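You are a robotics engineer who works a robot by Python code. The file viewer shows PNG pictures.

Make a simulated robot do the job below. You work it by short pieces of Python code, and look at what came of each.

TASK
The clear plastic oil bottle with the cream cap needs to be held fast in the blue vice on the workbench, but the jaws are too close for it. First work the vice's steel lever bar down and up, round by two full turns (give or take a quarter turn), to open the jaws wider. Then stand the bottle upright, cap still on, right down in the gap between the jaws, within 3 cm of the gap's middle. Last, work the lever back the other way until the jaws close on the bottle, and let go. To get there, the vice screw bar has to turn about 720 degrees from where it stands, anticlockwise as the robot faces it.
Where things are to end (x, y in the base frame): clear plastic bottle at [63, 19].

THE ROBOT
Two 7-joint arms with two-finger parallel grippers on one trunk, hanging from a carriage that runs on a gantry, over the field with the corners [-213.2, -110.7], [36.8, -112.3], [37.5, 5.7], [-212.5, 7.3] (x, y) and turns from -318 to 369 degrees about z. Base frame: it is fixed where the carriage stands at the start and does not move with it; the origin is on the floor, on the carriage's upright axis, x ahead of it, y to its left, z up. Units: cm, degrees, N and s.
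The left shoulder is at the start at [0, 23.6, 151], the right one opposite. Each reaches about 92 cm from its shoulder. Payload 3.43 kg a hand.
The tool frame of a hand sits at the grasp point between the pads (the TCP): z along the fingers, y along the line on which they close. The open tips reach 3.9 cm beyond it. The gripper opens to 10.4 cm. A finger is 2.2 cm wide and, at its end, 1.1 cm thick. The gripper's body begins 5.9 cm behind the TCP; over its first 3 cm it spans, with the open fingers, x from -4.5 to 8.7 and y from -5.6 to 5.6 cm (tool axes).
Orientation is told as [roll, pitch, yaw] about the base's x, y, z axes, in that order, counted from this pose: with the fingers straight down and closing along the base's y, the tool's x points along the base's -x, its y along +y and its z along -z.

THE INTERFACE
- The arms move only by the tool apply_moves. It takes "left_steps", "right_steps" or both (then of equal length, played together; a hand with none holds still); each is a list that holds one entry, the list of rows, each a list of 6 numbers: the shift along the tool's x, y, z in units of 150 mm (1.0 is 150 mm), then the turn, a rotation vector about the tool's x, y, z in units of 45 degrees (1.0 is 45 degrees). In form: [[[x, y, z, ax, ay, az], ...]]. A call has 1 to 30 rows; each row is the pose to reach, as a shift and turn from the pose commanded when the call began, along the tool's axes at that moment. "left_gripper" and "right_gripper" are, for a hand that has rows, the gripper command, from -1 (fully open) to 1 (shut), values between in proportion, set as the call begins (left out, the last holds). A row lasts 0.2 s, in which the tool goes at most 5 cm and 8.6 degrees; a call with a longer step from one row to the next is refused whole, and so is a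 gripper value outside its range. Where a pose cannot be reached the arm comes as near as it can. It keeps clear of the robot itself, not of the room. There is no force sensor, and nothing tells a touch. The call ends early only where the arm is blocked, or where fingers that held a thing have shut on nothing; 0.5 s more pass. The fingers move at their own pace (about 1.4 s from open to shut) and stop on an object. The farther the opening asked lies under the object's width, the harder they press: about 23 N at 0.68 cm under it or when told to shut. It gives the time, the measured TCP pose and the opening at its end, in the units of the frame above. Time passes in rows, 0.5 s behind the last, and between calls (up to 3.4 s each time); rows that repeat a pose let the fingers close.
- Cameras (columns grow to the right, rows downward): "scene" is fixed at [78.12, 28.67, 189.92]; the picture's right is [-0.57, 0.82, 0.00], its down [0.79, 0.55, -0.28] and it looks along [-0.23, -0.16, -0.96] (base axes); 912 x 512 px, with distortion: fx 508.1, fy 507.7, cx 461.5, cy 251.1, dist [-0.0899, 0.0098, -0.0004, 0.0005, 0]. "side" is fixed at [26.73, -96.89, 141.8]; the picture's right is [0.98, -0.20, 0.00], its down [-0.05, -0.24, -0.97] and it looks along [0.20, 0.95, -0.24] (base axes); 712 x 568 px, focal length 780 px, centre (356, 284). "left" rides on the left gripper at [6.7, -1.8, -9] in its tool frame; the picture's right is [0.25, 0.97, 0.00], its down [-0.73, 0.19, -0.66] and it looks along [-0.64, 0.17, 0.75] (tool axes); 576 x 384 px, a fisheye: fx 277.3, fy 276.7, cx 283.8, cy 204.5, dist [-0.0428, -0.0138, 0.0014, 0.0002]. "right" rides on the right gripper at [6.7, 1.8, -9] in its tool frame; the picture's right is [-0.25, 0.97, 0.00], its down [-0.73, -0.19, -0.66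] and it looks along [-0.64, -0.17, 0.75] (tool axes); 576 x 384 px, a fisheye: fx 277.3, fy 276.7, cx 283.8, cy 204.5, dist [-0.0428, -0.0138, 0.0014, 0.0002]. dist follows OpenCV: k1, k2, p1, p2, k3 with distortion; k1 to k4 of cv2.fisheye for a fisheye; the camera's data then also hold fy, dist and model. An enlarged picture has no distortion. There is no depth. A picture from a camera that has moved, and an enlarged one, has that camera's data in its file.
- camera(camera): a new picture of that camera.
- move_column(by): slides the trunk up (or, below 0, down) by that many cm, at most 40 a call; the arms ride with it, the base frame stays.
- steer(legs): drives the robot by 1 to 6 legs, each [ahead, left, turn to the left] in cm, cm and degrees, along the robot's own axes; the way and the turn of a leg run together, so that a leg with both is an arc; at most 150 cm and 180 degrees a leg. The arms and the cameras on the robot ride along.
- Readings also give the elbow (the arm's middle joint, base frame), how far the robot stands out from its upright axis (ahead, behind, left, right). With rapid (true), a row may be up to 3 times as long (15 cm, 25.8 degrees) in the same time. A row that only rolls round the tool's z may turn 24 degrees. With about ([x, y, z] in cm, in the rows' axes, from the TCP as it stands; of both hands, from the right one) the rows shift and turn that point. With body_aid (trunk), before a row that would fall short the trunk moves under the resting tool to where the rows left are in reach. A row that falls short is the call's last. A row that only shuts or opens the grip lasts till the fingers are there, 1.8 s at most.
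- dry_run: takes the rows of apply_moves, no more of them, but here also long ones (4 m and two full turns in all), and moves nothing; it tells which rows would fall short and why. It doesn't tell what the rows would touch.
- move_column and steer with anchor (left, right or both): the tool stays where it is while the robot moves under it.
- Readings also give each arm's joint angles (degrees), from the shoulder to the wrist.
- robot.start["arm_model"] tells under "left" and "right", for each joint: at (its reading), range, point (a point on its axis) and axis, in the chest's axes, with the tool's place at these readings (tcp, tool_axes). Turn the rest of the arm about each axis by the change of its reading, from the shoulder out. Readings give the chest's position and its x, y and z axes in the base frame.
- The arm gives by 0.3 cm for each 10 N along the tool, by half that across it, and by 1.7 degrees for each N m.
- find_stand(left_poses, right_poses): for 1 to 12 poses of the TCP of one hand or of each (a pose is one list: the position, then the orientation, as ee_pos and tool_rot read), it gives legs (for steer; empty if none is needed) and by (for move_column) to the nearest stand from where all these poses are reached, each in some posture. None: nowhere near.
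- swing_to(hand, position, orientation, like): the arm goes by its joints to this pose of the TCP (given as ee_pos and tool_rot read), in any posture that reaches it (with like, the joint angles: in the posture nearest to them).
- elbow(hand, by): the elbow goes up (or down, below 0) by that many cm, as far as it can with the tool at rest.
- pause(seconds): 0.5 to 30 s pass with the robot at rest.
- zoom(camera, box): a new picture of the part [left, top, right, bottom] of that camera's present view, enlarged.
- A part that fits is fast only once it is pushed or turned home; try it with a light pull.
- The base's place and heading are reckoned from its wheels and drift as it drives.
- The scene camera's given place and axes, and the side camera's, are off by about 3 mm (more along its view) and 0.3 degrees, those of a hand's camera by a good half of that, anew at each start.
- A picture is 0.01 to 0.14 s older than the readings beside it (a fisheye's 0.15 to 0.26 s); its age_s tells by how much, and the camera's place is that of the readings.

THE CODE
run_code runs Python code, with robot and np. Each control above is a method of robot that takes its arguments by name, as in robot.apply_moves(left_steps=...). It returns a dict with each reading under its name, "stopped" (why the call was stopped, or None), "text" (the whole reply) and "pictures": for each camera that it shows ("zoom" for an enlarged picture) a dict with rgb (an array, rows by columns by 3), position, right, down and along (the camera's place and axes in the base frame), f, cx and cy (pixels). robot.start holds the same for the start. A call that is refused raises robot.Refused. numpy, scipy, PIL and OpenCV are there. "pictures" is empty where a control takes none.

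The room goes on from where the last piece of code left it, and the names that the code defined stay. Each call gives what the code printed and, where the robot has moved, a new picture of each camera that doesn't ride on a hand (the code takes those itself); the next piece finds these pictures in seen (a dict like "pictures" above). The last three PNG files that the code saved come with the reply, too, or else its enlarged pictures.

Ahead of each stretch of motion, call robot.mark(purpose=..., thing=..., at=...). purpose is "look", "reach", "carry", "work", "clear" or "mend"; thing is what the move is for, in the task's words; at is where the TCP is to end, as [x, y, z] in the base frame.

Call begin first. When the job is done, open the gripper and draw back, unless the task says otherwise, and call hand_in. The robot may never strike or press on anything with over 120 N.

Request:
begin()

```text
The code runs in /workdir/runs/start0.
time: 0.0
left_ee_pos: [34.05, 33.21, 123.99]
left_tool_rot: [-0.1, 0.0, 0.1]
left_finger_gap: 10.42
left_joint angles: [15.8, -52.0, 91.6, 78.5, 105.8, 163.9, 90.0]
left_elbow: [0.47, 23.43, 130.89]
right_ee_pos: [47.52, -4.69, 123.88]
right_tool_rot: [0.1, 0.0, 0.0]
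right_finger_gap: 10.42
right_joint angles: [-21.7, -0.5, 63.9, 54.6, 105.8, 163.9, 127.5]
right_elbow: [14.96, -17.29, 130.9]
trunk travel left (down, up): [-52.3, 11.7]
robot x, y, heading: [-0.02, 0.23, -0.0]
stands out: [53.7, 20.7, 39.8, 32.8]
chest position: [-0.05, -0.04, 150.99]
chest axes: [[1.0, 0.0, 0.0], [0.0, 1.0, 0.0], [0.0, 0.0, 1.0]]
at 0 s; pictures: scene, side
```

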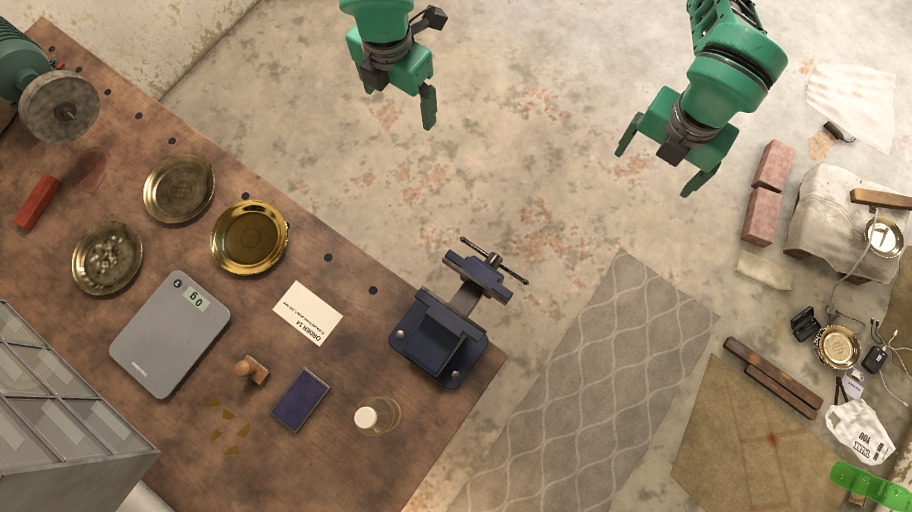

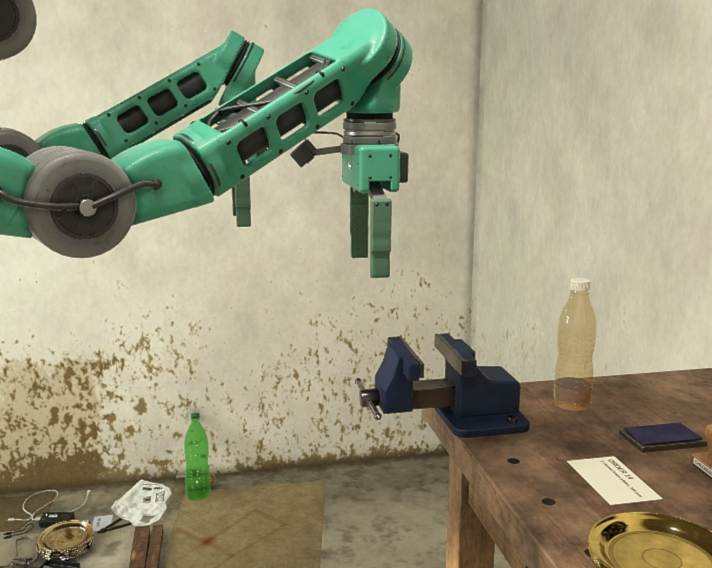

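```python
import json
from PIL import Image
print(robot.start.keys())
print(robot.start['arm_model'])
for k,v in robot.start['pictures'].items():
    print(k,{a:b for a,b in v.items() if a!='rgb'})
Z={}
Z['s1']=robot.zoom(camera='scene',box=[380,220,540,400])['pictures']['zoom']
Z['d1']=robot.zoom(camera='side',box=[345,315,545,455])['pictures']['zoom']
for k,v in Z.items():
    print(k,v['rgb'].shape,{a:b for a,b in v.items() if a!='rgb'})
```

```text
dict_keys(['stopped', 'text', 'time', 'left_ee_pos', 'left_tool_rot', 'left_finger_gap', 'left_joint angles', 'left_elbow', 'right_ee_pos', 'right_tool_rot', 'right_finger_gap', 'right_joint angles', 'right_elbow', 'trunk travel left (down, up)', 'robot x, y, heading', 'stands out', 'chest position', 'chest axes', 'pictures', 'arm_model'])
{'left': {'at': [15.8, -52.02, 91.61, 78.46, 105.82, 163.86, 90.02], 'range': [[-107.0, 107.0], [-66.0, 124.0], [-26.0, 95.0], [2.0, 147.0], [-164.0, 164.0], [-164.0, 164.0], [-172.0, 172.0]], 'point': [[0.0, 23.59, 10.28], [0.0, 23.59, 0.0], [-12.26, 20.12, -9.95], [0.43, 23.71, -20.02], [12.37, 27.09, -17.66], [34.11, 33.24, -5.62], [34.11, 33.24, -12.62]], 'axis': [[0.0, 0.0, 1.0], [0.2722, -0.9622, 0.0], [0.2722, -0.9622, 0.0], [0.2722, -0.9622, 0.0], [-0.8492, -0.2402, -0.4702], [-0.866, 0.0004, 0.5001], [-0.0001, -0.0001, 1.0]], 'slides': [False, False, False, False, False, False, False], 'tcp': [34.12, 33.24, -27.07], 'tool_axes': [[-1.0, 0.0001, -0.0001], [0.0001, 1.0, 0.0001], [0.0001, 0.0001, -1.0]]}, 'right': {'at': [-21.7, -0.46, 63.89, 54.62, 105.82, 163.87, 127.52], 'range': [[-107.0, 107.0], [-66.0, 124.0], [-26.0, 95.0], [2.0, 147.0], [-164.0, 164.0], [-164.0, 164.0], [-172.0, 172.0]], 'point': [[0.0, -23.59, 10.28], [0.0, -23.59, 0.0], [-0.12, -23.64, -16.17], [14.88, -17.67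, -20.05], [26.4, -13.09, -17.69], [47.4, -4.73, -5.65], [47.4, -4.73, -12.65]], 'axis': [[0.0, 0.0, -1.0], [0.3697, -0.9292, 0.0], [0.3697, -0.9292, 0.0], [0.3697, -0.9292, 0.0], [0.82, 0.3263, 0.4702], [0.6869, 0.5274, -0.5001], [0.0001, 0.0001, -1.0]], 'slides': [False, False, False, False, False, False, False], 'tcp': [47.4, -4.73, -27.1], 'tool_axes': [[-1.0, 0.0, -0.0001], [0.0, 1.0, 0.0001], [0.0001, 0.0001, -1.0]]}}
scene {'position': array([ 78.12,  28.67, 189.92]), 'right': array([-0.5713,  0.8208,  0.    ]), 'down': array([ 0.7874,  0.548 , -0.2824]), 'along': array([-0.2317, -0.1613, -0.9593]), 'f': 508.1, 'cx': 461.5, 'cy': 251.1, 'fy': 507.7, 'dist': array([-0.0899,  0.0098, -0.0004,  0.0005,  0.    ]), 'model': 'radial', 'age_s': 0.071}
right {'position': array([ 40.58,  -3.06, 132.92]), 'right': array([ 2.529e-01,  9.675e-01, -4.000e-04]), 'down': array([ 0.7288, -0.1902,  0.6578]), 'along': array([ 0.6362, -0.1667, -0.7532]), 'f': 277.3, 'cx': 283.8, 'cy': 204.5, 'fy': 276.7, 'dist': array([-0.0428, -0.0138,  0.0014,  0.0002]), 'model': 'fisheye', 'age_s': 0.196}
left {'position': array([ 27.67,  31.63, 132.91]), 'right': array([-0.2525,  0.9676,  0.0021]), 'down': array([0.7298, 0.1891, 0.657 ]), 'along': array([ 0.6354,  0.1674, -0.7539]), 'f': 277.3, 'cx': 283.8, 'cy': 204.5, 'fy': 276.7, 'dist': array([-0.0428, -0.0138,  0.0014,  0.0002]), 'model': 'fisheye', 'age_s': 0.214}
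side {'position': array([ 26.73, -96.89, 141.8 ]), 'right': array([ 0.9789, -0.2045,  0.    ]), 'down': array([-0.0497, -0.2378, -0.97  ]), 'along': array([ 0.1983,  0.9495, -0.243 ]), 'f': 780.3, 'cx': 356.0, 'cy': 284.0, 'age_s': 0.114}
s1 (514, 912, 3) {'position': array([ 78.12,  28.67, 189.92]), 'right': array([-0.5713,  0.8208,  0.    ]), 'down': array([ 0.7874,  0.548 , -0.2824]), 'along': array([-0.2317, -0.1613, -0.9593]), 'f': 1435.2, 'cx': 460.2, 'cy': 88.1, 'age_s': 0.071}
d1 (568, 712, 3) {'position': array([ 26.73, -96.89, 141.8 ]), 'right': array([ 0.9789, -0.2045,  0.    ]), 'down': array([-0.0497, -0.2378, -0.97  ]), 'along': array([ 0.1983,  0.9495, -0.243 ]), 'f': 2777.8, 'cx': 39.2, 'cy': -75.6, 'age_s': 0.114}
at 0 s; pictures: 002_zoom.png, 003_zoom.png
```

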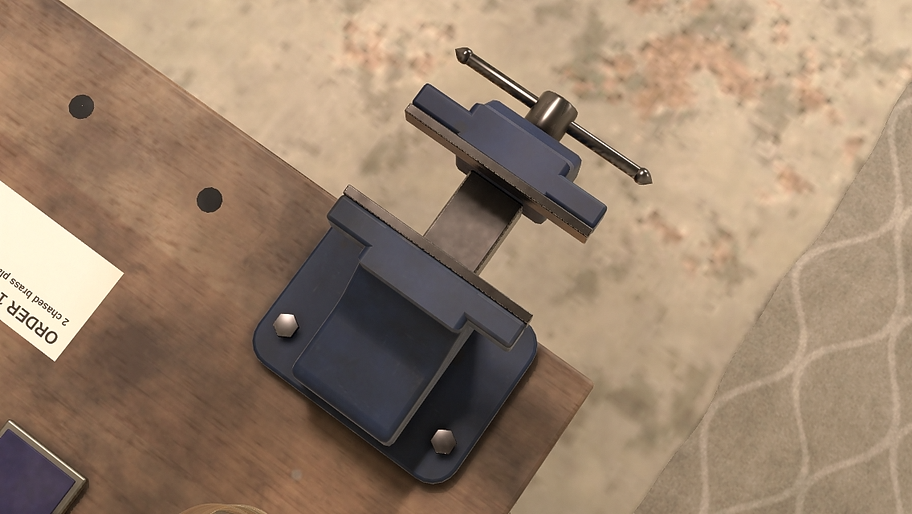

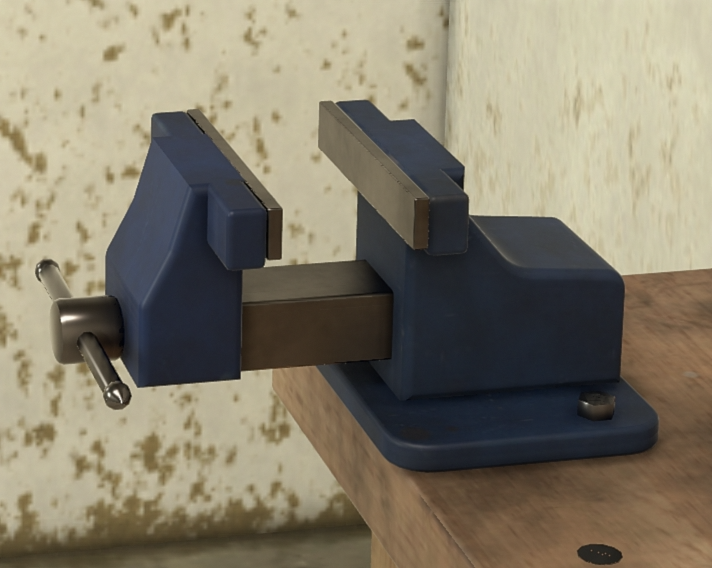

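```python
import cv2
from scipy.spatial.transform import Rotation as Rot
def ray(p,u,v):
    m=p.get('model')
    fy=p.get('fy',p['f'])
    K=np.array([[p['f'],0,p['cx']],[0,fy,p['cy']],[0,0,1.]])
    if m=='radial':
        x,y=cv2.undistortPoints(np.array([[[u,v]]],float),K,np.array(p['dist'],float))[0,0]
    elif m=='fisheye':
        x,y=cv2.fisheye.undistortPoints(np.array([[[u,v]]],float),K,np.array(p['dist'],float))[0,0]
    else:
        x,y=(u-p['cx'])/p['f'],(v-p['cy'])/fy
    d=x*np.array(p['right'])+y*np.array(p['down'])+np.array(p['along'])
    return np.array(p['position'],float),d/np.linalg.norm(d)
def proj(p,X):
    X=np.atleast_2d(np.array(X,float))-np.array(p['position'])
    c=np.stack([X@np.array(p['right']),X@np.array(p['down']),X@np.array(p['along'])],1)
    m=p.get('model'); fy=p.get('fy',p['f'])
    K=np.array([[p['f'],0,p['cx']],[0,fy,p['cy']],[0,0,1.]])
    if m=='radial': r=cv2.projectPoints(c,np.zeros(3),np.zeros(3),K,np.array(p['dist'],float))[0][:,0]
    elif m=='fisheye': r=cv2.fisheye.projectPoints(c[:,None],np.zeros(3),np.zeros(3),K,np.array(p['dist'],float))[0][:,0]
    else: r=np.stack([c[:,0]/c[:,2]*p['f']+p['cx'],c[:,1]/c[:,2]*fy+p['cy']],1)
    return r
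def tri(*obs):
    A=np.zeros((3,3));b=np.zeros(3);R=[]
    for p,u,v in obs:
        o,d=ray(p,u,v);M=np.eye(3)-np.outer(d,d);A+=M;b+=M@o;R.append((o,M))
    X=np.linalg.solve(A,b)
    return X.round(2),[round(float(np.linalg.norm(M@(X-o))),2) for o,M in R]
def onz(p,u,v,z):
    o,d=ray(p,u,v);return (o+d*(z-o[2])/d[2]).round(2)
s,d=Z['s1'],Z['d1']
print('ball R',tri((s,463,55),(d,117,396)))
print('ball L',tri((s,643,177),(d,47,271)))
print('fixed jaw top near',tri((s,349,185),(d,415,199)))
print('fixed jaw top far',tri((s,533,317),(d,319,102)))
print('moving jaw top near',tri((s,405,108),(d,282,208)))
print('moving jaw top far',tri((s,589,237),(d,199,110)))
Z['s2']=robot.zoom(camera='scene',box=[435,222,555,307])['pictures']['zoom']
Z['d2']=robot.zoom(camera='side',box=[340,340,459,435])['pictures']['zoom']
Z['l0']=robot.camera(camera='left')['pictures']['left']
Z['r0']=robot.camera(camera='right')['pictures']['right']
Image.fromarray(Z['s2']['rgb']).save('a.png');Image.fromarray(Z['d2']['rgb']).save('b.png')
Image.fromarray(np.hstack([Z['l0']['rgb'],Z['r0']['rgb']])).save('c.png')
```

```text
ball R (array([52.66, 11.14, 93.07]), [0.05, 0.05])
ball L (array([52.81, 26.39, 93.  ]), [0.06, 0.06])
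fixed jaw top near (array([ 65.98,  11.55, 100.91]), [0.08, 0.08])
fixed jaw top far (array([ 66.15,  25.8 , 100.85]), [0.02, 0.02])
moving jaw top near (array([ 59.89,  11.52, 100.97]), [0.14, 0.14])
moving jaw top far (array([ 60.09,  25.86, 100.84]), [0.11, 0.11])
at 0 s; pictures: a.png, b.png, c.png
```

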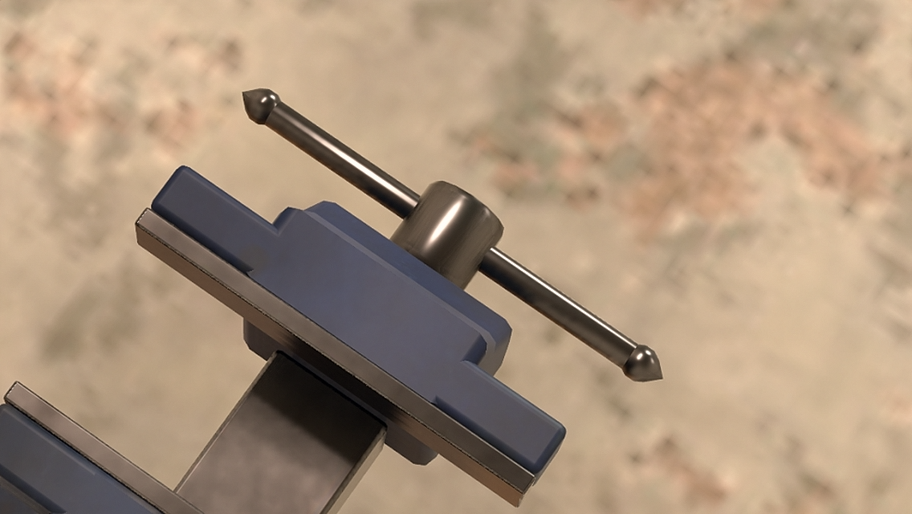

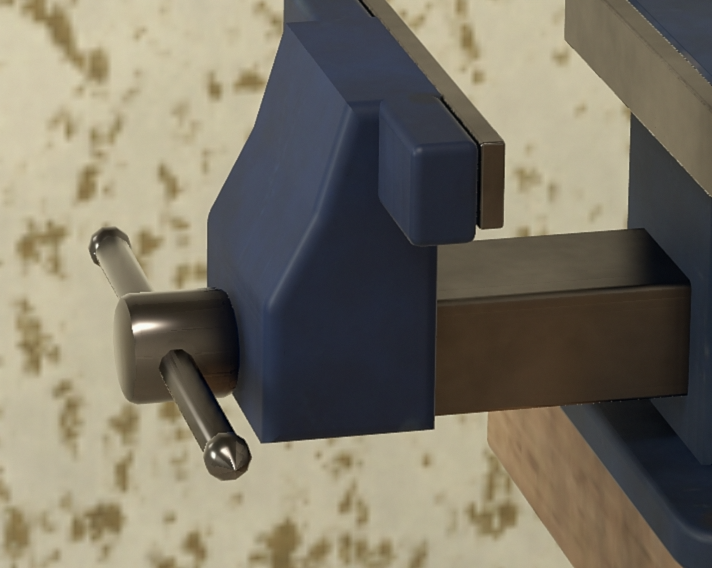

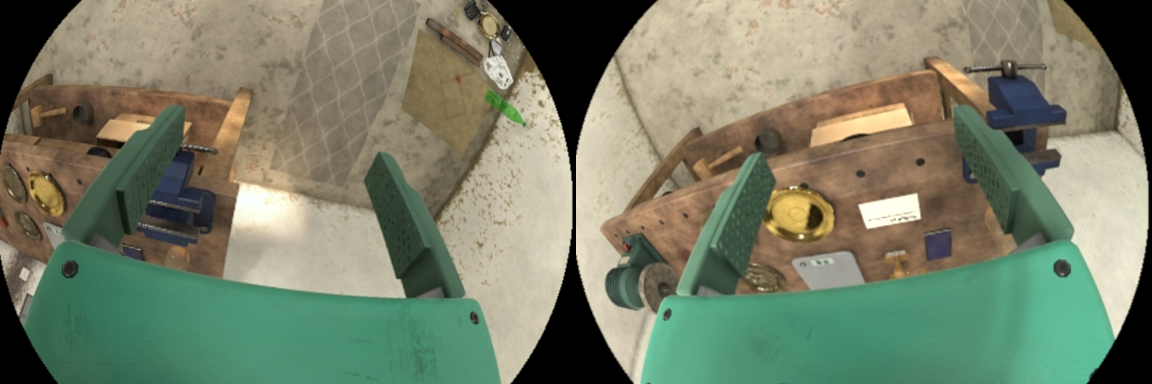

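```python
s,d=Z['s2'],Z['d2']
print('ball R',tri((s,262,106),(d,226,456)))
print('ball L',tri((s,641,363),(d,110,247)))
print('tip R',tri((s,242,92),(d,234,468)))
print('slide near edge fixed', onz(d,690,285,95))
print('moving jaw top near',tri((s,135,222),(d,504,142)))
for z in (94,94.5,95):
    print(z,'slide',onz(s,278,351,z),onz(s,178,490,z),onz(s,386,427,z),onz(s,325,513,z),'|',onz(d,690,285,z),onz(d,438,300,z),onz(d,642,229,z))
Z['s3']=robot.zoom(camera='scene',box=[330,375,430,455])['pictures']['zoom']
Z['d3']=robot.zoom(camera='side',box=[490,270,670,420])['pictures']['zoom']
Z['r1']=robot.zoom(camera='right',box=[370,40,510,190])['pictures']['zoom']
```

```text
ball R (array([52.65, 11.23, 93.07]), [0.07, 0.07])
ball L (array([52.8 , 26.31, 93.04]), [0.07, 0.07])
tip R (array([52.65, 10.4 , 93.1 ]), [0.08, 0.08])
slide near edge fixed [66.54 15.35 95.  ]
moving jaw top near (array([ 59.96,  11.58, 100.92]), [0.1, 0.1])
94 slide [59.32 16.56 94.  ] [64.86 16.53 94.  ] [59.4 20.8 94. ] [62.8  20.77 94.  ] | [67.39 17.75 94.  ] [60.3  18.11 94.  ] [67.45 22.11 94.  ]
94.5 slide [59.42 16.62 94.5 ] [64.93 16.59 94.5 ] [59.5  20.84 94.5 ] [62.88 20.81 94.5 ] | [66.97 16.55 94.5 ] [59.94 16.9  94.5 ] [67.03 20.87 94.5 ]
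95 slide [59.52 16.68 95.  ] [65.   16.65 95.  ] [59.59 20.89 95.  ] [62.96 20.86 95.  ] | [66.54 15.35 95.  ] [59.59 15.7  95.  ] [66.6  19.62 95.  ]
at 0 s; pictures: 008_zoom.png, 009_zoom.png, 010_zoom.png
```

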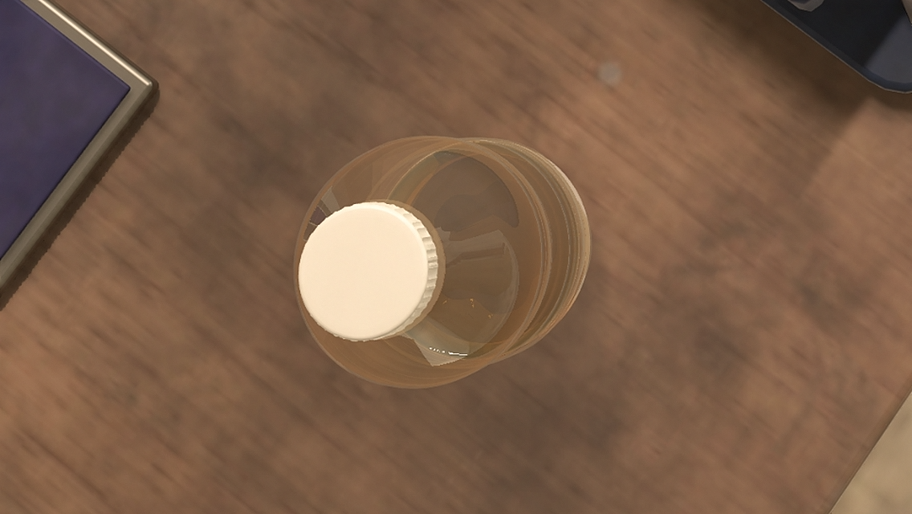

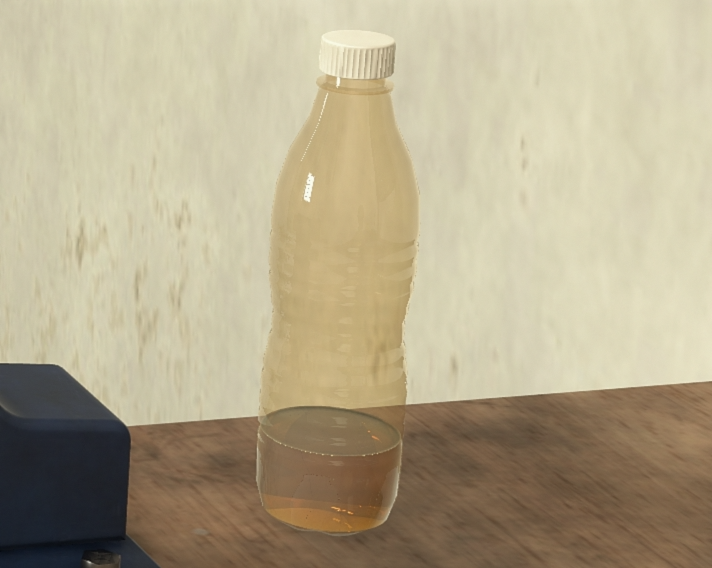

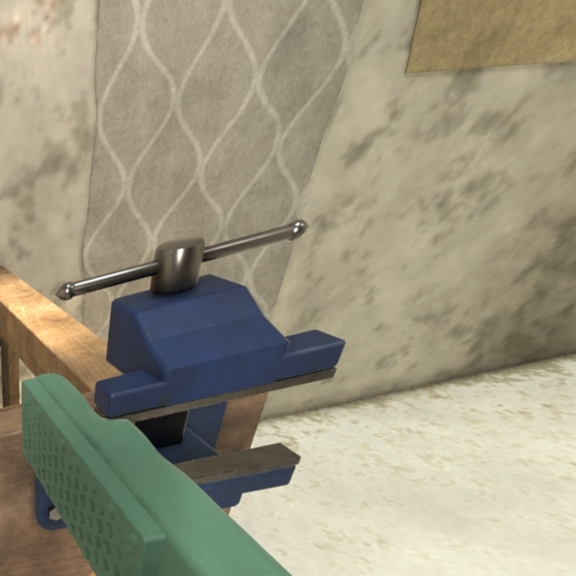

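```python
s,d=Z['s3'],Z['d3']
cap,e=tri((s,363,270),(d,358,38));print('cap top',cap,e)
s1,d1=Z['s1'],Z['d1']
print('bench hole',tri((s1,209,199),(d1,599,554)))
print('bench corner',tri((s1,593,384),(d1,273,368)))
r=Z['r1']
print('ballR 3',tri((Z['s2'],262,106),(Z['d2'],226,456),(r,66,291.5)), proj(r,[52.65,11.23,93.07]))
print('ballL 3',tri((Z['s2'],641,363),(Z['d2'],110,247),(r,298,229.5)), proj(r,[52.8,26.31,93.04]))
# bottle profile
def onplane(p,u,v,P,n):
    o,dd=ray(p,u,v);n=np.array(n,float);return o+dd*((np.array(P)-o)@n)/(dd@n)
n=cap-d['position'];n[2]=0;n/=np.linalg.norm(n)
for (u1,v1,u2,v2) in [(320,52,395,57),(317,91,392,97),(288,150,410,160),(272,215,419,225),(269,265,415,275),(272,315,404,326),(263,375,405,385),(258,430,403,440),(257,480,398,490),(264,508,388,517)]:
    a=onplane(d,u1,v1,cap,n);b=onplane(d,u2,v2,cap,n);print(((a+b)/2).round(2),np.linalg.norm(a-b).round(2))
# hub, bar
s,d=Z['s2'],Z['d2']
print('hub ends',onz(s,432,183,93.05),onz(s,503,229,93.05),onz(s,391,237,93.05),onz(s,464,291,93.05))
print('bar',onz(s,334,134,93.05),onz(s,321,159,93.05))
for uv in [(124,348),(113,330),(175,292),(175,400),(228,342),(238,360)]: print(uv,onplane(d,*uv,[52.7,18.77,93],[0,1,0]).round(2))
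for uv in [(262,442),(268,305),(434,429),(350,103)]: print(uv,onplane(d,*uv,[52.7,15,93],[0,1,0]).round(2))
for uv in [(503,228),(504,142)]: print(uv,onplane(d,*uv,[52.7,11.55,93],[0,1,0]).round(2))
```

```text
cap top [ 88.69  18.31 111.04] [0.06, 0.06]
bench hole (array([70.88,  1.49, 88.52]), [0.09, 0.09])
bench corner (array([65.67, 31.46, 84.75]), [0.2, 0.2])
ballR 3 (array([52.57, 10.98, 92.97]), [0.25, 0.2, 0.33]) [[ 74.73095143 292.45209703]]
ballL 3 (array([52.72, 26.17, 92.89]), [0.16, 0.22, 0.29]) [[306.14708185 231.64636044]]
[ 88.76  18.27 110.31] 3.16
[ 88.76  18.27 108.53] 3.18
[ 88.71  18.3  105.74] 5.2
[ 88.75  18.28 102.74] 6.29
[ 88.75  18.28 100.41] 6.27
[88.74 18.28 98.03] 5.7
[88.75 18.28 95.21] 6.16
[88.77 18.27 92.58] 6.32
[88.79 18.26 90.16] 6.18
[88.81 18.24 88.82] 5.44
hub ends [51.56 17.37 93.05] [51.53 20.17 93.05] [53.86 17.3  93.05] [54.01 20.28 93.05]
bar [52.01 13.76 93.05] [52.97 13.9  93.05]
(124, 348) [51.66 18.77 93.06]
(113, 330) [51.36 18.77 93.6 ]
(175, 292) [53.08 18.77 94.56]
(175, 400) [53.09 18.77 91.42]
(228, 342) [54.56 18.77 92.99]
(238, 360) [54.85 18.77 92.44]
(262, 442) [54.61 15.   91.66]
(268, 305) [54.73 15.   95.53]
(434, 429) [59.35 15.   91.61]
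(350, 103) [ 56.89  15.   101.  ]
(503, 228) [60.08 11.55 98.56]
(504, 142) [ 60.06  11.55 100.91]
at 0 s; pictures: none, as the robot has not moved
```

```python
from scipy.optimize import least_squares
AM=robot.start['arm_model']
R0=np.diag([-1.,1,-1])
def rpy2R(r): return Rot.from_euler('xyz',r,degrees=True).as_matrix()@R0
def R2rpy(R): return Rot.from_matrix(R@R0.T).as_euler('xyz',degrees=True)
def fk(h,q,pts=False):
    m=AM[h];R=np.eye(3);t=np.zeros(3);P=[]
    for i in range(7):
        a=np.array(m['axis'][i]);a=a/np.linalg.norm(a);p=np.array(m['point'][i])
        P.append(R@p+t)
        Ri=Rot.from_rotvec(a*np.radians(q[i]-m['at'][i])).as_matrix()
        t=R@(p-Ri@p)+t;R=R@Ri
    out=(R@np.array(m['tcp'])+t,R@np.array(m['tool_axes']).T)
    return out+(np.array(P),) if pts else out
def ik(h,p,R,stand,q0,w=0.01):
    C=Rot.from_euler('z',stand[3],degrees=True).as_matrix()
    pc=C.T@(np.array(p)-np.array(stand[:3]));Rc=C.T@R
    lo,hi=np.array(AM[h]['range']).T
    q0=np.clip(q0,lo+.5,hi-.5)
    def f(q):
        a,B=fk(h,q)
        return np.r_[a-pc,30*Rot.from_matrix(B@Rc.T).as_rotvec(),w*0.1*(q-q0)]
    r=least_squares(f,q0,bounds=(lo,hi))
    return r.x,np.linalg.norm(r.fun[:6])
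HUB=np.array([52.68,18.68,93.0])
RL=rpy2R([0,-90,-0.5]);print(RL.round(2))
np.set_printoptions(suppress=True,linewidth=160)
for stand in [(0,0,131,0),(15,3,136,25),(15,3,141,25),(20,3,141,25),(20,4,136,15),(20,4,151,30)]:
    print('stand',stand)
    for seed in ([0,-40,40,40,0,-50,0],[0,-40,40,40,-150,50,-160],[0,-40,40,40,150,50,160]):
        q=np.array(seed,float);Q=[];E=[]
        for th in range(-30,331,30):
            p=HUB+[-2.5,6*np.cos(np.radians(th)),-6*np.sin(np.radians(th))]
            q,e=ik('left',p,RL,stand,q);Q.append(q);E.append(e)
        Q=np.array(Q);print(' L',Q.min(0).round(),Q.max(0).round(),round(max(E),2))
    q=np.array(AM['right']['at'])
    for p,yaw in (([88.75,18.3,102],45),([62.6,18.7,117],50),([62.6,18.7,108],50)):
        q,e=ik('right',p,rpy2R([0,-60,yaw]),stand,q);print(' R',q.round(),round(e,2))
```

```text
[[-0.    0.01  1.  ]
 [ 0.    1.   -0.01]
 [-1.    0.   -0.  ]]
stand (0, 0, 131, 0)
 L [-20. -61.  47.  58. -18.   5. -62.] [  3. -42.  74.  87.  52.  30.  11.] 0.0
 L [ -11.  -66.   95.   10. -164.  -44. -172.] [  -1.  -51.   95.   39. -162.  -34. -172.] 5.82
 L [-11. -14. -13. 117. 164.  18. 172.] [ -1. -12. -13. 131. 164.  28. 172.] 11.84
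 R [-28.  76. -13.  20. 164.  25. 172.] 14.89
 R [-33.  49. -13.  91. 164.  85. 143.] 4.17
 R [-34.  42. -13.  89. 164.  74. 149.] 5.77
stand (15, 3, 136, 25)
 L [-51. -59.  39.  63. -11.  16. -61.] [-24. -41.  58.  87.  48.  38.  -1.] 0.0
 L [ -41.  -66.   81.    2. -164.  -57. -172.] [ -27.  -52.   95.   48. -150.  -37. -171.] 5.54
 L [-37. -22. -13. 116. 164.  13. 172.] [-26. -18. -13. 132. 164.  23. 172.] 14.17
 R [ -7.  33. -13.  85. 164.  57. 158.] 6.91
 R [-17.   3.  -2. 134. 161.  90. 147.] 0.0
 R [-19.   0. -13. 133. 164.  73. 155.] 1.18
stand (15, 3, 141, 25)
 L [-51. -52.  34.  54. -12.  23. -54.] [-24. -33.  50.  77.  40.  44.  -4.] 0.0
 L [ -43.  -66.   77.    2. -164.  -61. -172.] [ -26.  -38.   95.   26. -147.  -43. -166.] 4.45
 L [-37. -21. -13. 109. 164.   8. 172.] [-26. -17. -13. 126. 164.  19. 172.] 15.75
 R [ -8.  32. -13.  79. 164.  47. 164.] 7.47
 R [-17.   4. -13. 136. 164.  80. 151.] 0.35
 R [-20.  -3. -13. 129. 164.  63. 160.] 2.04
stand (20, 3, 141, 25)
 L [-57. -60.  34.  60. -13.  27. -58.] [-23. -41.  48.  83.  42.  49.  -5.] 0.0
 L [ -47.  -66.   68.    2. -164.  -66. -172.] [ -26.  -49.   95.   54. -141.  -42. -165.] 5.12
 L [-37. -29. -13. 114. 164.   6. 172.] [-25. -24. -13. 132. 164.  17. 172.] 16.45
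 R [ -9.  24. -13.  90. 164.  50. 163.] 6.35
 R [-23.  -8.  -4. 138. 160.  79. 156.] 0.0
 R [-24. -10. -13. 134. 164.  60. 163.] 0.52
stand (20, 4, 136, 15)
 L [-58. -66.  30.  74.   9.  26. -76.] [-22. -51.  47. 101.  56.  55. -22.] 0.0
 L [ -46.  -66.   44.    2. -164.  -74. -172.] [ -20.  -60.   95.   85. -130.  -36. -172.] 10.12
 L [-30. -36. -13. 125. 164.  10. 172.] [-18. -30. -13. 142. 164.  21. 172.] 16.23
 R [-17.  31. -13.  87. 164.  58. 158.] 6.55
 R [-28.   2.  -2. 135. 159.  90. 149.] 0.0
 R [-30.  -1. -13. 134. 164.  72. 156.] 0.74
stand (20, 4, 151, 30)
 L [-59. -42.  16.  33. -15.  40. -45.] [-29. -12.  37.  62.  27.  64. -11.] 0.0
 L [ -56.  -51.   36.    2. -164.  -74. -172.] [ -29.  -11.   88.   15. -132.  -57. -161.] 2.79
 L [-40. -23. -13.  94. 164.  -4. 172.] [-29. -16. -13. 115. 164.   9. 172.] 19.19
 R [ -5.  19. -13.  79. 164.  33. 172.] 7.11
 R [-19. -15. -13. 137. 164.  57. 165.] 0.67
 R [-21. -17. -13. 125. 164.  43. 172.] 1.64
at 0 s; pictures: none, as the robot has not moved
```

```python
for stand in [(22,-2,133,10),(20,-6,131,10),(22,-8,131,20),(22,4,133,15),(24,0,131,20),(18,0,131,10),(18,4,131,0)]:
    print('stand',stand)
    q=np.array([0,-40,40,40,20,50,0],float);Q=[];E=[]
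    for th in range(-30,331,30):
        p=HUB+[-3,6*np.cos(np.radians(th)),-6*np.sin(np.radians(th))]
        q,e=ik('left',p,RL,stand,q);Q.append(q);E.append(e)
    Q=np.array(Q);print(' L',Q.min(0).round(),Q.max(0).round(),round(max(E),2))
    for tilt in (35,):
      q=np.array(AM['right']['at'])
      for p,yaw in (([88.75,18.3,102],25),([62.6,18.7,117],35),([62.6,18.7,108],35)):
        q,e=ik('right',p,rpy2R([0,tilt-90,yaw]),stand,q);print(' R',q.round(),round(e,2))
```

```text
stand (22, -2, 133, 10)
 L [-49. -66.  16.  97. -52.  21. -72.] [  9. -56.  28. 124.  54.  50.  30.] 0.0
 R [-26.  41. -13.  78. 155.  62. 172.] 2.24
 R [-47.  16.   2. 122. 129. 105. 161.] 0.0
 R [-47.  14. -13. 125. 136.  88. 172.] 0.15
stand (20, -6, 131, 10)
 L [-29. -66.  19. 101. -77.  16. -50.] [ 22. -55.  30. 124.  40.  42.  54.] 0.0
 R [-27.  50. -13.  68. 157.  60. 172.] 3.3
 R [-48.  24.   3. 112. 129. 104. 162.] 0.0
 R [-47.  22. -13. 117. 135.  89. 172.] 0.09
stand (22, -8, 131, 20)
 L [-25. -66.  27.  93. -85.  16. -19.] [ 17. -56.  40. 117.   9.  47.  61.] 0.0
 R [-21.  42. -13.  81. 151.  69. 172.] 3.79
 R [-45.  23.   0. 118. 121. 109. 164.] 0.0
 R [-44.  20. -13. 122. 128.  96. 172.] 1.19
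stand (22, 4, 133, 15)
 L [-63. -66.  19.  90.  15.  24. -86.] [-24. -52.  35. 115.  63.  59. -27.] 0.0
 R [-19.  28.  -7.  89. 154.  65. 172.] 0.03
 R [-39.   3.   9. 130. 130. 108. 157.] 0.0
 R [-39.  -5.   2. 130. 138.  88. 170.] 0.0
stand (24, 0, 131, 20)
 L [-57. -66.  18.  97. -42.  15. -77.] [ -8. -57.  34. 124.  59.  47.  26.] 0.0
 R [-18.  30. -13.  97. 149.  72. 172.] 1.03
 R [-42.  11.   2. 133. 120. 115. 157.] 0.0
 R [-42.   2.  -5. 133. 129.  96. 172.] 0.0
stand (18, 0, 131, 10)
 L [-46. -66.  17.  90. -27.  13. -77.] [ -3. -58.  43. 122.  62.  45.  15.] 0.0
 R [-23.  46. -13.  72. 157.  60. 172.] 0.99
 R [-41.  19.   4. 119. 134. 106. 156.] 0.0
 R [-41.  11.  -2. 119. 140.  89. 166.] 0.0
stand (18, 4, 131, 0)
 L [-55. -66.  14. 101.  29.  29. -94.] [-15. -51.  24. 123.  66.  65. -41.] 0.0
 R [-29.  36.  19.  44. 162.  52. 172.] 0.0
 R [-43.  -4.  45.  95. 144.  97. 156.] 0.0
 R [-43. -10.  38.  96. 149.  82. 164.] 0.0
at 0 s; pictures: none, as the robot has not moved
```

```python
TILT=42;AOFF=1.8
def bpose(A,yaw,tilt=TILT):
    R=rpy2R([0,tilt-90,yaw]);return np.array(A,float)-AOFF*R[:,2],R
def track(h,poses,stand,q,n=8):
    p0,Ra=fk(h,q);C=Rot.from_euler('z',stand[3],degrees=True).as_matrix()
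    p0=C@p0+np.array(stand[:3]);Ra=C@Ra;out=[]
    for p,R in poses:
        rv=Rot.from_matrix(R@Ra.T).as_rotvec();em=0
        for t in np.linspace(0,1,n+1)[1:]:
            q,e=ik(h,p0+(p-p0)*t,Rot.from_rotvec(rv*t).as_matrix()@Ra,stand,q,w=1);em=max(em,e)
        out.append((q.copy(),em));p0,Ra=p,R
    return out
for stand in [(20,4,133,20),(20,4,133,30),(18,4,131,25),(16,4,129,30),(20,4,137,30),(14,4,131,35)]:
    print('stand',stand)
    o=track('left',[(HUB+[-3,6*np.cos(np.radians(th)),-6*np.sin(np.radians(th))],RL) for th in range(-30,331,30)],stand,np.array(AM['left']['at']),n=6)
    Q=np.array([a for a,b in o]);print(' L',Q.min(0).round(),Q.max(0).round(),round(max(b for a,b in o),2))
    for q,e in track('right',[bpose([88.75,18.3,101.6],27),bpose([62.6,18.7,116],42),bpose([62.6,18.7,107.6],42)],stand,np.array(AM['right']['at'])): print(' R',q.round(),round(e,2))
lp=[list(HUB+[-3,6*np.cos(t),-6*np.sin(t)])+[0,-90,0] for t in np.radians([0,90,180,270])]
rp=[list(bpose(A,y)[0])+[0,TILT-90,y] for A,y in (([88.75,18.3,101.6],27),([88.75,18.3,112],27),([62.6,18.7,116],42),([62.6,18.7,107.6],42))]
print(robot.find_stand(left_poses=[[float(x) for x in p] for p in lp],right_poses=[[float(x) for x in p] for p in rp])['text'])
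```

```text
stand (20, 4, 133, 20)
 L [-35. -41. -13. 128. 164.  13. 172.] [-23. -30.   0. 144. 164.  24. 172.] 14.9
 R [-12.  12.  29.  69. 154.  75. 165.] 1.07
 R [-29. -20.  50. 109. 139. 110. 149.] 0.32
 R [-29. -25.  41. 111. 146.  95. 157.] 0.16
stand (20, 4, 133, 30)
 L [-43. -36. -13. 125. 164.  14. 172.] [-31. -25.   1. 140. 164.  25. 172.] 13.81
 R [ -3.   4.  32.  78. 153.  79. 164.] 1.03
 R [-22. -28.  51. 116. 136. 111. 151.] 0.33
 R [-23. -32.  40. 119. 143.  95. 160.] 0.18
stand (18, 4, 131, 25)
 L [-39. -36. -13. 127. 164.  16. 172.] [-27. -24.   3. 142. 164.  26. 172.] 13.34
 R [ -7.  12.  31.  71. 154.  78. 162.] 1.02
 R [-23. -20.  52. 109. 138. 114. 146.] 0.33
 R [-23. -25.  42. 112. 145.  99. 155.] 0.17
stand (16, 4, 129, 30)
 L [-42. -32. -13. 126. 164.  19. 172.] [-32. -19.   6. 139. 164.  29. 172.] 11.89
 R [ -1.  12.  32.  72. 153.  82. 160.] 0.97
 R [-17. -19.  55. 108. 137. 118. 143.] 0.35
 R [-17. -25.  44. 113. 144. 103. 151.] 0.18
stand (20, 4, 137, 30)
 L [-42. -34. -13. 119. 164.  11. 172.] [-31. -24.  -0. 135. 164.  21. 172.] 15.04
 R [ -3.   3.  29.  76. 155.  72. 166.] 1.09
 R [-22. -31.  46. 118. 141. 103. 156.] 0.29
 R [-23. -34.  37. 118. 146.  87. 164.] 0.16
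stand (14, 4, 131, 35)
 L [-46. -26. -13. 118. 164.  18. 172.] [-36. -14.   6. 132. 164.  28. 172.] 11.9
 R [  5.  11.  32.  72. 155.  79. 160.] 0.98
 R [-10. -22.  53. 111. 140. 115. 144.] 0.32
 R [-10. -27.  43. 115. 147.  99. 152.] 0.18
legs: [[29.8, 5.45, 0.0]]
by: -10.0
at 0 s; pictures: scene, side
```

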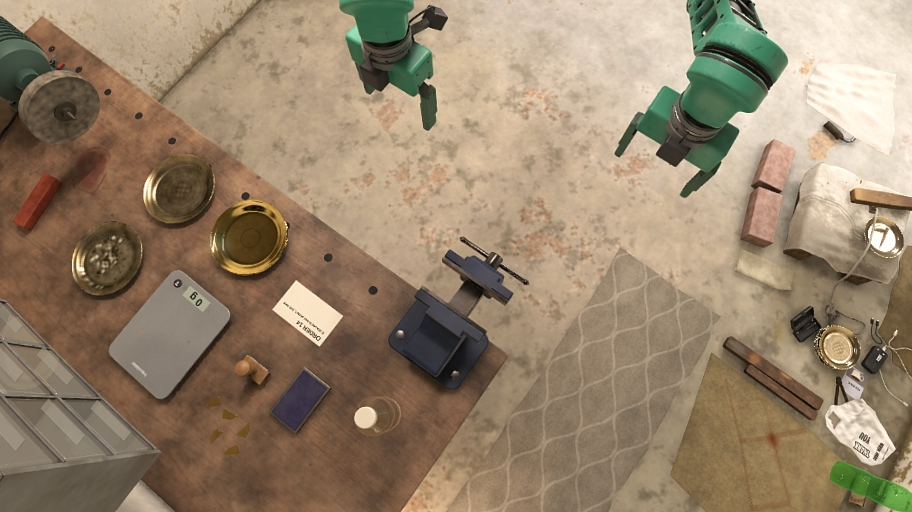

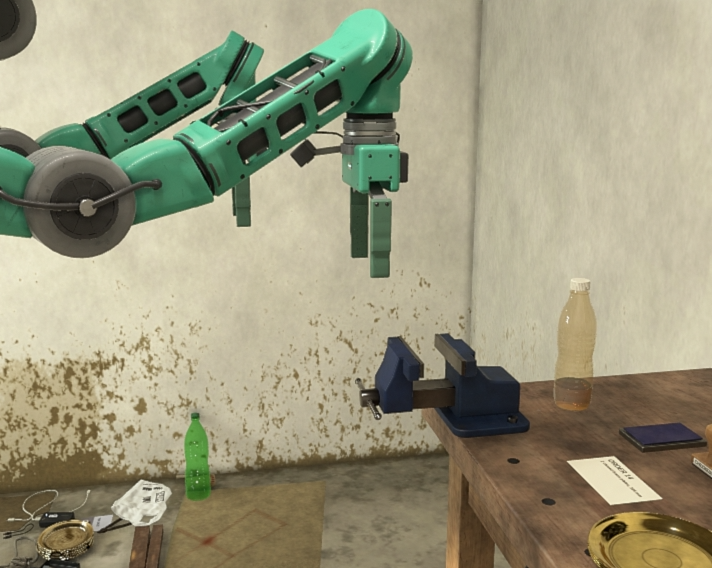

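```python
def ik2(h,p,R,stand,q):
    for w in (1,1,.3,.05): q,e=ik(h,p,R,stand,q,w=w)
    return q,e
def fkw(h,q,stand,pts=False):
    C=Rot.from_euler('z',stand[3],degrees=True).as_matrix();o=fk(h,q,True)
    r=(C@o[0]+np.array(stand[:3]),C@o[1])
    return r+(o[2]@C.T+np.array(stand[:3]),) if pts else r
for stand in [(22,4,137,30),(23,4,137,35),(24,4,137,30),(23,4,136,25)]:
    print('stand',stand,'idle',fkw('left',AM['left']['at'],stand)[0].round(1),fkw('right',AM['right']['at'],stand)[0].round(1))
    q=np.array([-35,-52,55,65,20,50,0],float);Q=[];E=[]
    for th in range(-30,331,30):
        p=HUB+[-3,6*np.cos(np.radians(th)),-6*np.sin(np.radians(th))]
        q,e=ik2('left',p,RL,stand,q);Q.append(q);E.append(e)
    Q=np.array(Q);print(' L',Q.min(0).round(),Q.max(0).round(),round(max(E),2))
    poses=[bpose([88.75,18.3,101.6],28),bpose([62.6,18.7,116],42),bpose([62.6,18.7,107.6],42)]
    for (q,e),(p,R) in zip(track('right',poses,stand,np.array(AM['right']['at'])),poses):
        q,e=ik2('right',p,R,stand,q);print(' R',q.round(),round(e,2))
```

```text
stand (22, 4, 137, 30) idle [ 34.9  49.8 109.9] [ 65.4  23.6 109.9]
 L [-63. -66.  37.  63. -12.  22. -62.] [-29. -52.  59.  94.  46.  47.  -4.] 0.0
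 R [ -4.  -1.  30.  80. 155.  72. 166.] 0.0
 R [-26. -34.  47. 120. 137. 104. 158.] 0.0
 R [-26. -37.  36. 120. 144.  86. 167.] 0.0
stand (23, 4, 137, 35) idle [ 31.9  50.8 109.9] [ 64.5  27.3 109.9]
 L [-64. -66.  40.  61. -20.  20. -58.] [-30. -52.  61.  93.  43.  45.   3.] 0.0
 R [  0.  -7.  31.  86. 154.  73. 167.] 0.0
 R [-25. -38.  46. 125. 134. 104. 160.] 0.0
 R [-25. -41.  35. 125. 141.  86. 171.] 0.0
stand (24, 4, 137, 30) idle [ 36.9  49.8 109.9] [ 67.4  23.6 109.9]
 L [-66. -66.  31.  69. -12.  23. -66.] [-28. -52.  52. 100.  49.  50.  -3.] 0.0
 R [ -5.  -4.  31.  83. 154.  73. 167.] 0.0
 R [-29. -36.  46. 122. 134. 104. 160.] 0.0
 R [-29. -39.  36. 122. 141.  87. 170.] 0.0
stand (23, 4, 136, 25) idle [ 39.9  48.5 108.9] [ 68.   19.7 108.9]
 L [-64. -66.  27.  74.  -4.  23. -72.] [-27. -53.  48. 103.  54.  52. -10.] 0.0
 R [ -9.   2.  30.  78. 155.  73. 166.] 0.0
 R [-31. -30.  48. 117. 136. 106. 156.] 0.0
 R [-31. -34.  37. 118. 143.  89. 166.] 0.0
at 0 s; pictures: none, as the robot has not moved
```

```python
th=np.radians(30);V=np.array([[np.sin(th)/th,-(1-np.cos(th))/th],[(1-np.cos(th))/th,np.sin(th)/th]])
a,l=np.linalg.solve(V,[21,3.8]);print(a,l)
robot.mark(purpose='reach',thing="vice's steel lever bar",at=[50.0,24.7,95.5])
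r=robot.steer(legs=[[float(a),float(l),30]]);print(r['text'])
if not r['stopped'] and r['right_ee_pos'][2]>123:
    r=robot.move_column(by=-14.5);print(r['text'])
```

```text
21.512858623430688 -1.7850024004860932
time: 2.0
left_ee_pos: [34.05, 49.82, 123.87]
left_tool_rot: [0.0, 0.0, 29.9]
left_finger_gap: 10.42
left_joint angles: [15.8, -52.0, 91.6, 78.4, 105.8, 163.9, 90.0]
left_elbow: [9.24, 24.46, 131.08]
right_ee_pos: [64.41, 23.33, 123.9]
right_tool_rot: [0.1, 0.0, 29.9]
right_finger_gap: 10.42
right_joint angles: [-21.7, -0.5, 63.9, 54.6, 105.8, 163.9, 127.5]
right_elbow: [42.7, -4.08, 130.96]
trunk travel left (down, up): [-52.3, 11.7]
robot x, y, heading: [20.92, 4.06, 29.9]
stands out: [53.7, 20.8, 39.8, 32.8]
chest position: [20.95, 3.92, 150.98]
chest axes: [[0.8666, 0.4989, -0.0002], [-0.4989, 0.8666, 0.0], [0.0002, 0.0001, 1.0]]
time: 4.2
left_ee_pos: [33.94, 49.74, 109.3]
left_tool_rot: [0.0, 0.0, 29.9]
left_finger_gap: 10.42
left_joint angles: [15.8, -51.0, 89.5, 79.6, 105.6, 164.1, 89.7]
left_elbow: [9.58, 24.78, 116.6]
right_ee_pos: [64.51, 23.55, 109.51]
right_tool_rot: [0.0, 0.0, 30.0]
right_finger_gap: 10.42
right_joint angles: [-21.7, -0.1, 61.8, 56.4, 105.5, 164.2, 127.1]
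right_elbow: [42.81, -3.86, 116.31]
trunk travel left (down, up): [-37.8, 26.2]
robot x, y, heading: [20.96, 4.07, 30.0]
stands out: [53.7, 20.6, 39.8, 32.8]
chest position: [21.23, 3.91, 136.84]
chest axes: [[0.8664, 0.4993, 0.0], [-0.4993, 0.8664, 0.0], [0.0, 0.0, 1.0]]
at 4 s; pictures: scene, side
```

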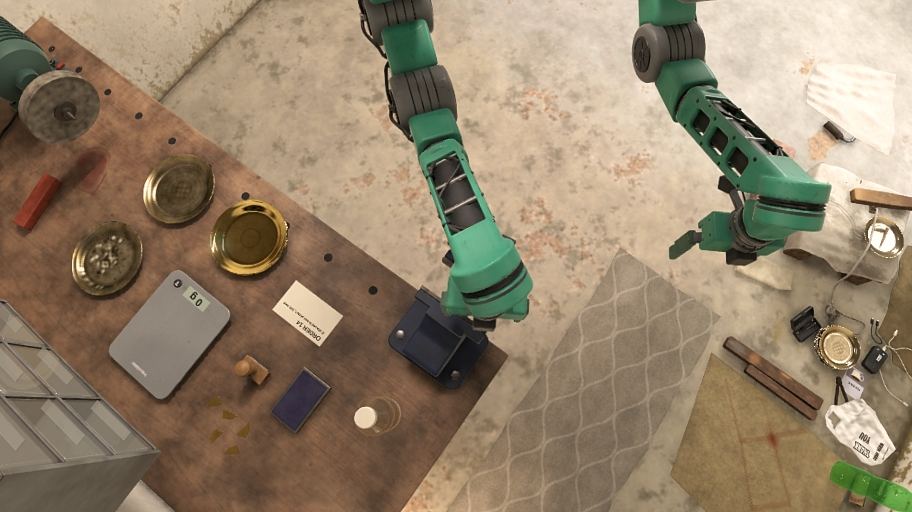

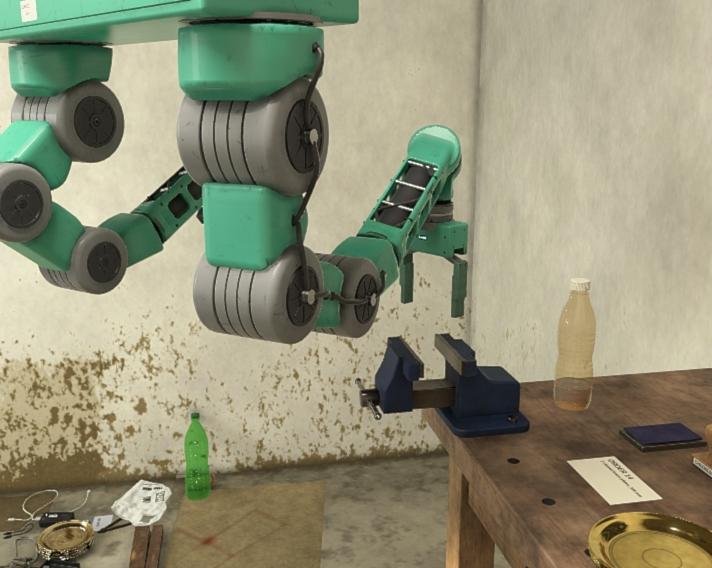

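```python
last=r
def overlay(p,pts,name,scale=2,lines=None):
    im=cv2.resize(np.ascontiguousarray(p['rgb']),None,fx=scale,fy=scale,interpolation=cv2.INTER_CUBIC)
    for u,v in proj(p,pts):
        if abs(u)<5000 and abs(v)<5000: cv2.drawMarker(im,(int(round(u*scale)),int(round(v*scale))),(255,0,0),cv2.MARKER_CROSS,9,1)
    Image.fromarray(im).save(name)
VP=[[65.98,11.55,100.9],[66.15,25.8,100.9],[59.94,11.55,100.9],[60.09,25.86,100.9],[88.72,18.3,111.04]]
Z['r2']=robot.camera(camera='right')['pictures']['right'];overlay(Z['r2'],VP,'a.png')
def tips(r,h):
    p=np.array(r[h+'_ee_pos']);R=rpy2R(r[h+'_tool_rot']);g=r[h+'_finger_gap']/2
    return [p+R@[x,s*y,3.9] for s in (1,-1) for x in (-1.1,1.1) for y in (g,g+1.1)]
Z['d4']=robot.zoom(camera='side',box=[370,245,500,349])['pictures']['zoom'];overlay(Z['d4'],tips(last,'right'),'b.png',1.5)
stand=(21.0,4.0,136.7,30)
qL=np.array(last['left_joint angles'])
pre=HUB+[-7,6*np.cos(np.radians(30)),6*np.sin(np.radians(30))]
qe,e=ik2('left',pre,RL,stand,np.array([-35,-58,62,70,20,40,0.]));print(qe.round(),e)
```

```text
[-31. -66.  41.  93.  -4.  26.  -9.] 0.0012911469820006607
at 4 s; pictures: a.png, b.png
```

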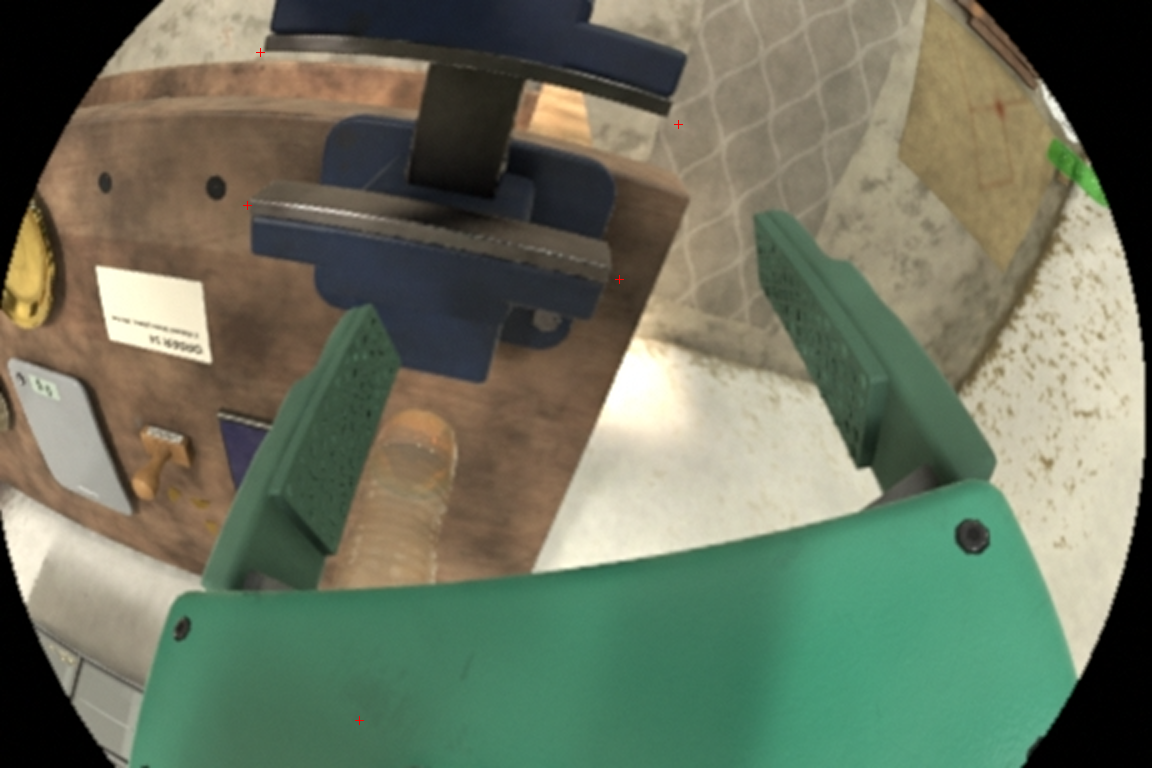

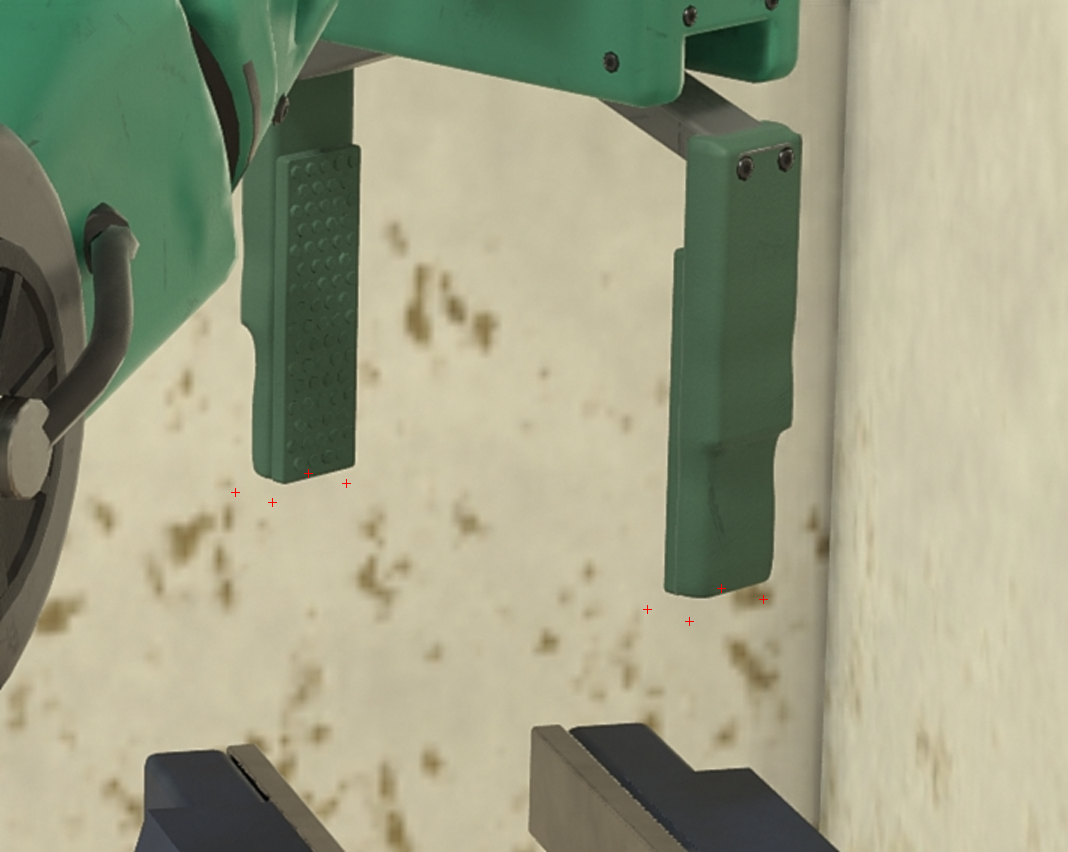

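```python
obs=np.array([[251,200],[610,270],[266,50],[668,115]])/2
f=lambda t:(proj(Z['r2'],np.array(VP[:4])+t)-obs).ravel()
s_=least_squares(f,np.zeros(3));print('offset by right cam',s_.x.round(2),s_.fun.round(1))
def pose(r,h): return np.array(r[h+'_ee_pos'],float),rpy2R(r[h+'_tool_rot'])
CMD={h:pose(last,h) for h in ('left','right')}
def rows(h,poses):
    p0,Ra=CMD[h];out=[]
    for p,R in poses:
        out.append([float(x) for x in np.r_[Ra.T@(np.array(p)-p0)/15,np.degrees(Rot.from_matrix(Ra.T@R).as_rotvec())/45]])
    return [out]
def steps(h,poses):
    p0,Ra=CMD[h];o=[]
    for p,R in poses:
        o.append((np.linalg.norm(p-p0),np.degrees(Rot.from_matrix(Ra.T@R).magnitude())));p0,Ra=p,R
    return np.array(o)
# joint-space path for the left hand
def qpath(t):
    q=qL+(qe-qL)*t
    q[5]=qL[5]+(qe[5]-qL[5])*(1-(1-t)**1.7)
    s=t**2.2
    q[4]=qL[4]+(qe[4]-qL[4])*s+35*t*(1-t);q[6]=qL[6]+(qe[6]-qL[6])*s+35*t*(1-t)
    return q
for t in np.linspace(0,1,11):
    p,R=fkw('left',qpath(t),stand);print(round(t,1),p.round(1),R[:,2].round(2),R[:,0].round(2),qpath(t).round())
P=[fkw('left',qpath(t),stand) for t in np.linspace(0,1,101)[1:]]
print(steps('left',P).sum(0))
```

```text
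offset by right cam [ 0.02 -0.22 -0.73] [ 0.1 -1.   0.7 -0.6 -0.8 -0.2 -0.4  1.5]
0.0 [ 33.9  49.8 109.2] [ 0. -0. -1.] [-0.87 -0.5  -0.  ] [ 16. -51.  90.  80. 106. 164.  90.]
0.1 [ 32.5  52.5 105.8] [-0.15  0.23 -0.96] [-0.96 -0.26  0.08] [ 11. -52.  85.  81. 108. 141.  92.]
0.2 [ 32.8  55.3 104.1] [-0.19  0.49 -0.85] [-0.98 -0.    0.21] [  6. -54.  80.  82. 108. 121.  92.]
0.3 [ 34.5  57.2 103.7] [-0.14  0.72 -0.68] [-0.88  0.23  0.42] [  2. -55.  75.  84. 105. 101.  90.]
0.4 [ 37.3  57.6 104.2] [-0.    0.88 -0.47] [-0.64  0.36  0.68] [ -3. -57.  70.  85.  99.  84.  85.]
0.5 [ 40.7  55.9 105.2] [ 0.19  0.95 -0.26] [-0.26  0.3   0.92] [ -8. -58.  65.  86.  90.  69.  77.]
0.6 [ 44.3  52.  105.8] [ 0.42  0.9  -0.06] [ 0.17 -0.01  0.99] [-13. -60.  60.  88.  78.  55.  66.]
0.7 [ 47.3  46.  105.3] [0.65 0.75 0.06] [ 0.49 -0.49  0.72] [-17. -61.  55.  89.  63.  44.  52.]
0.8 [ 48.8  38.7 103.4] [0.84 0.53 0.11] [ 0.52 -0.85  0.1 ] [-22. -63.  50.  90.  44.  35.  35.]
0.9 [ 48.3  31.1 100. ] [0.96 0.26 0.08] [ 0.25 -0.72 -0.65] [-27. -64.  45.  92.  22.  29.  15.]
1.0 [45.7 23.9 96. ] [ 1.   -0.01 -0.  ] [-0.  0. -1.] [-31. -66.  41.  93.  -4.  26.  -9.]
[ 54.58733527 343.66505305]
at 4 s; pictures: none, as the robot has not moved
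```

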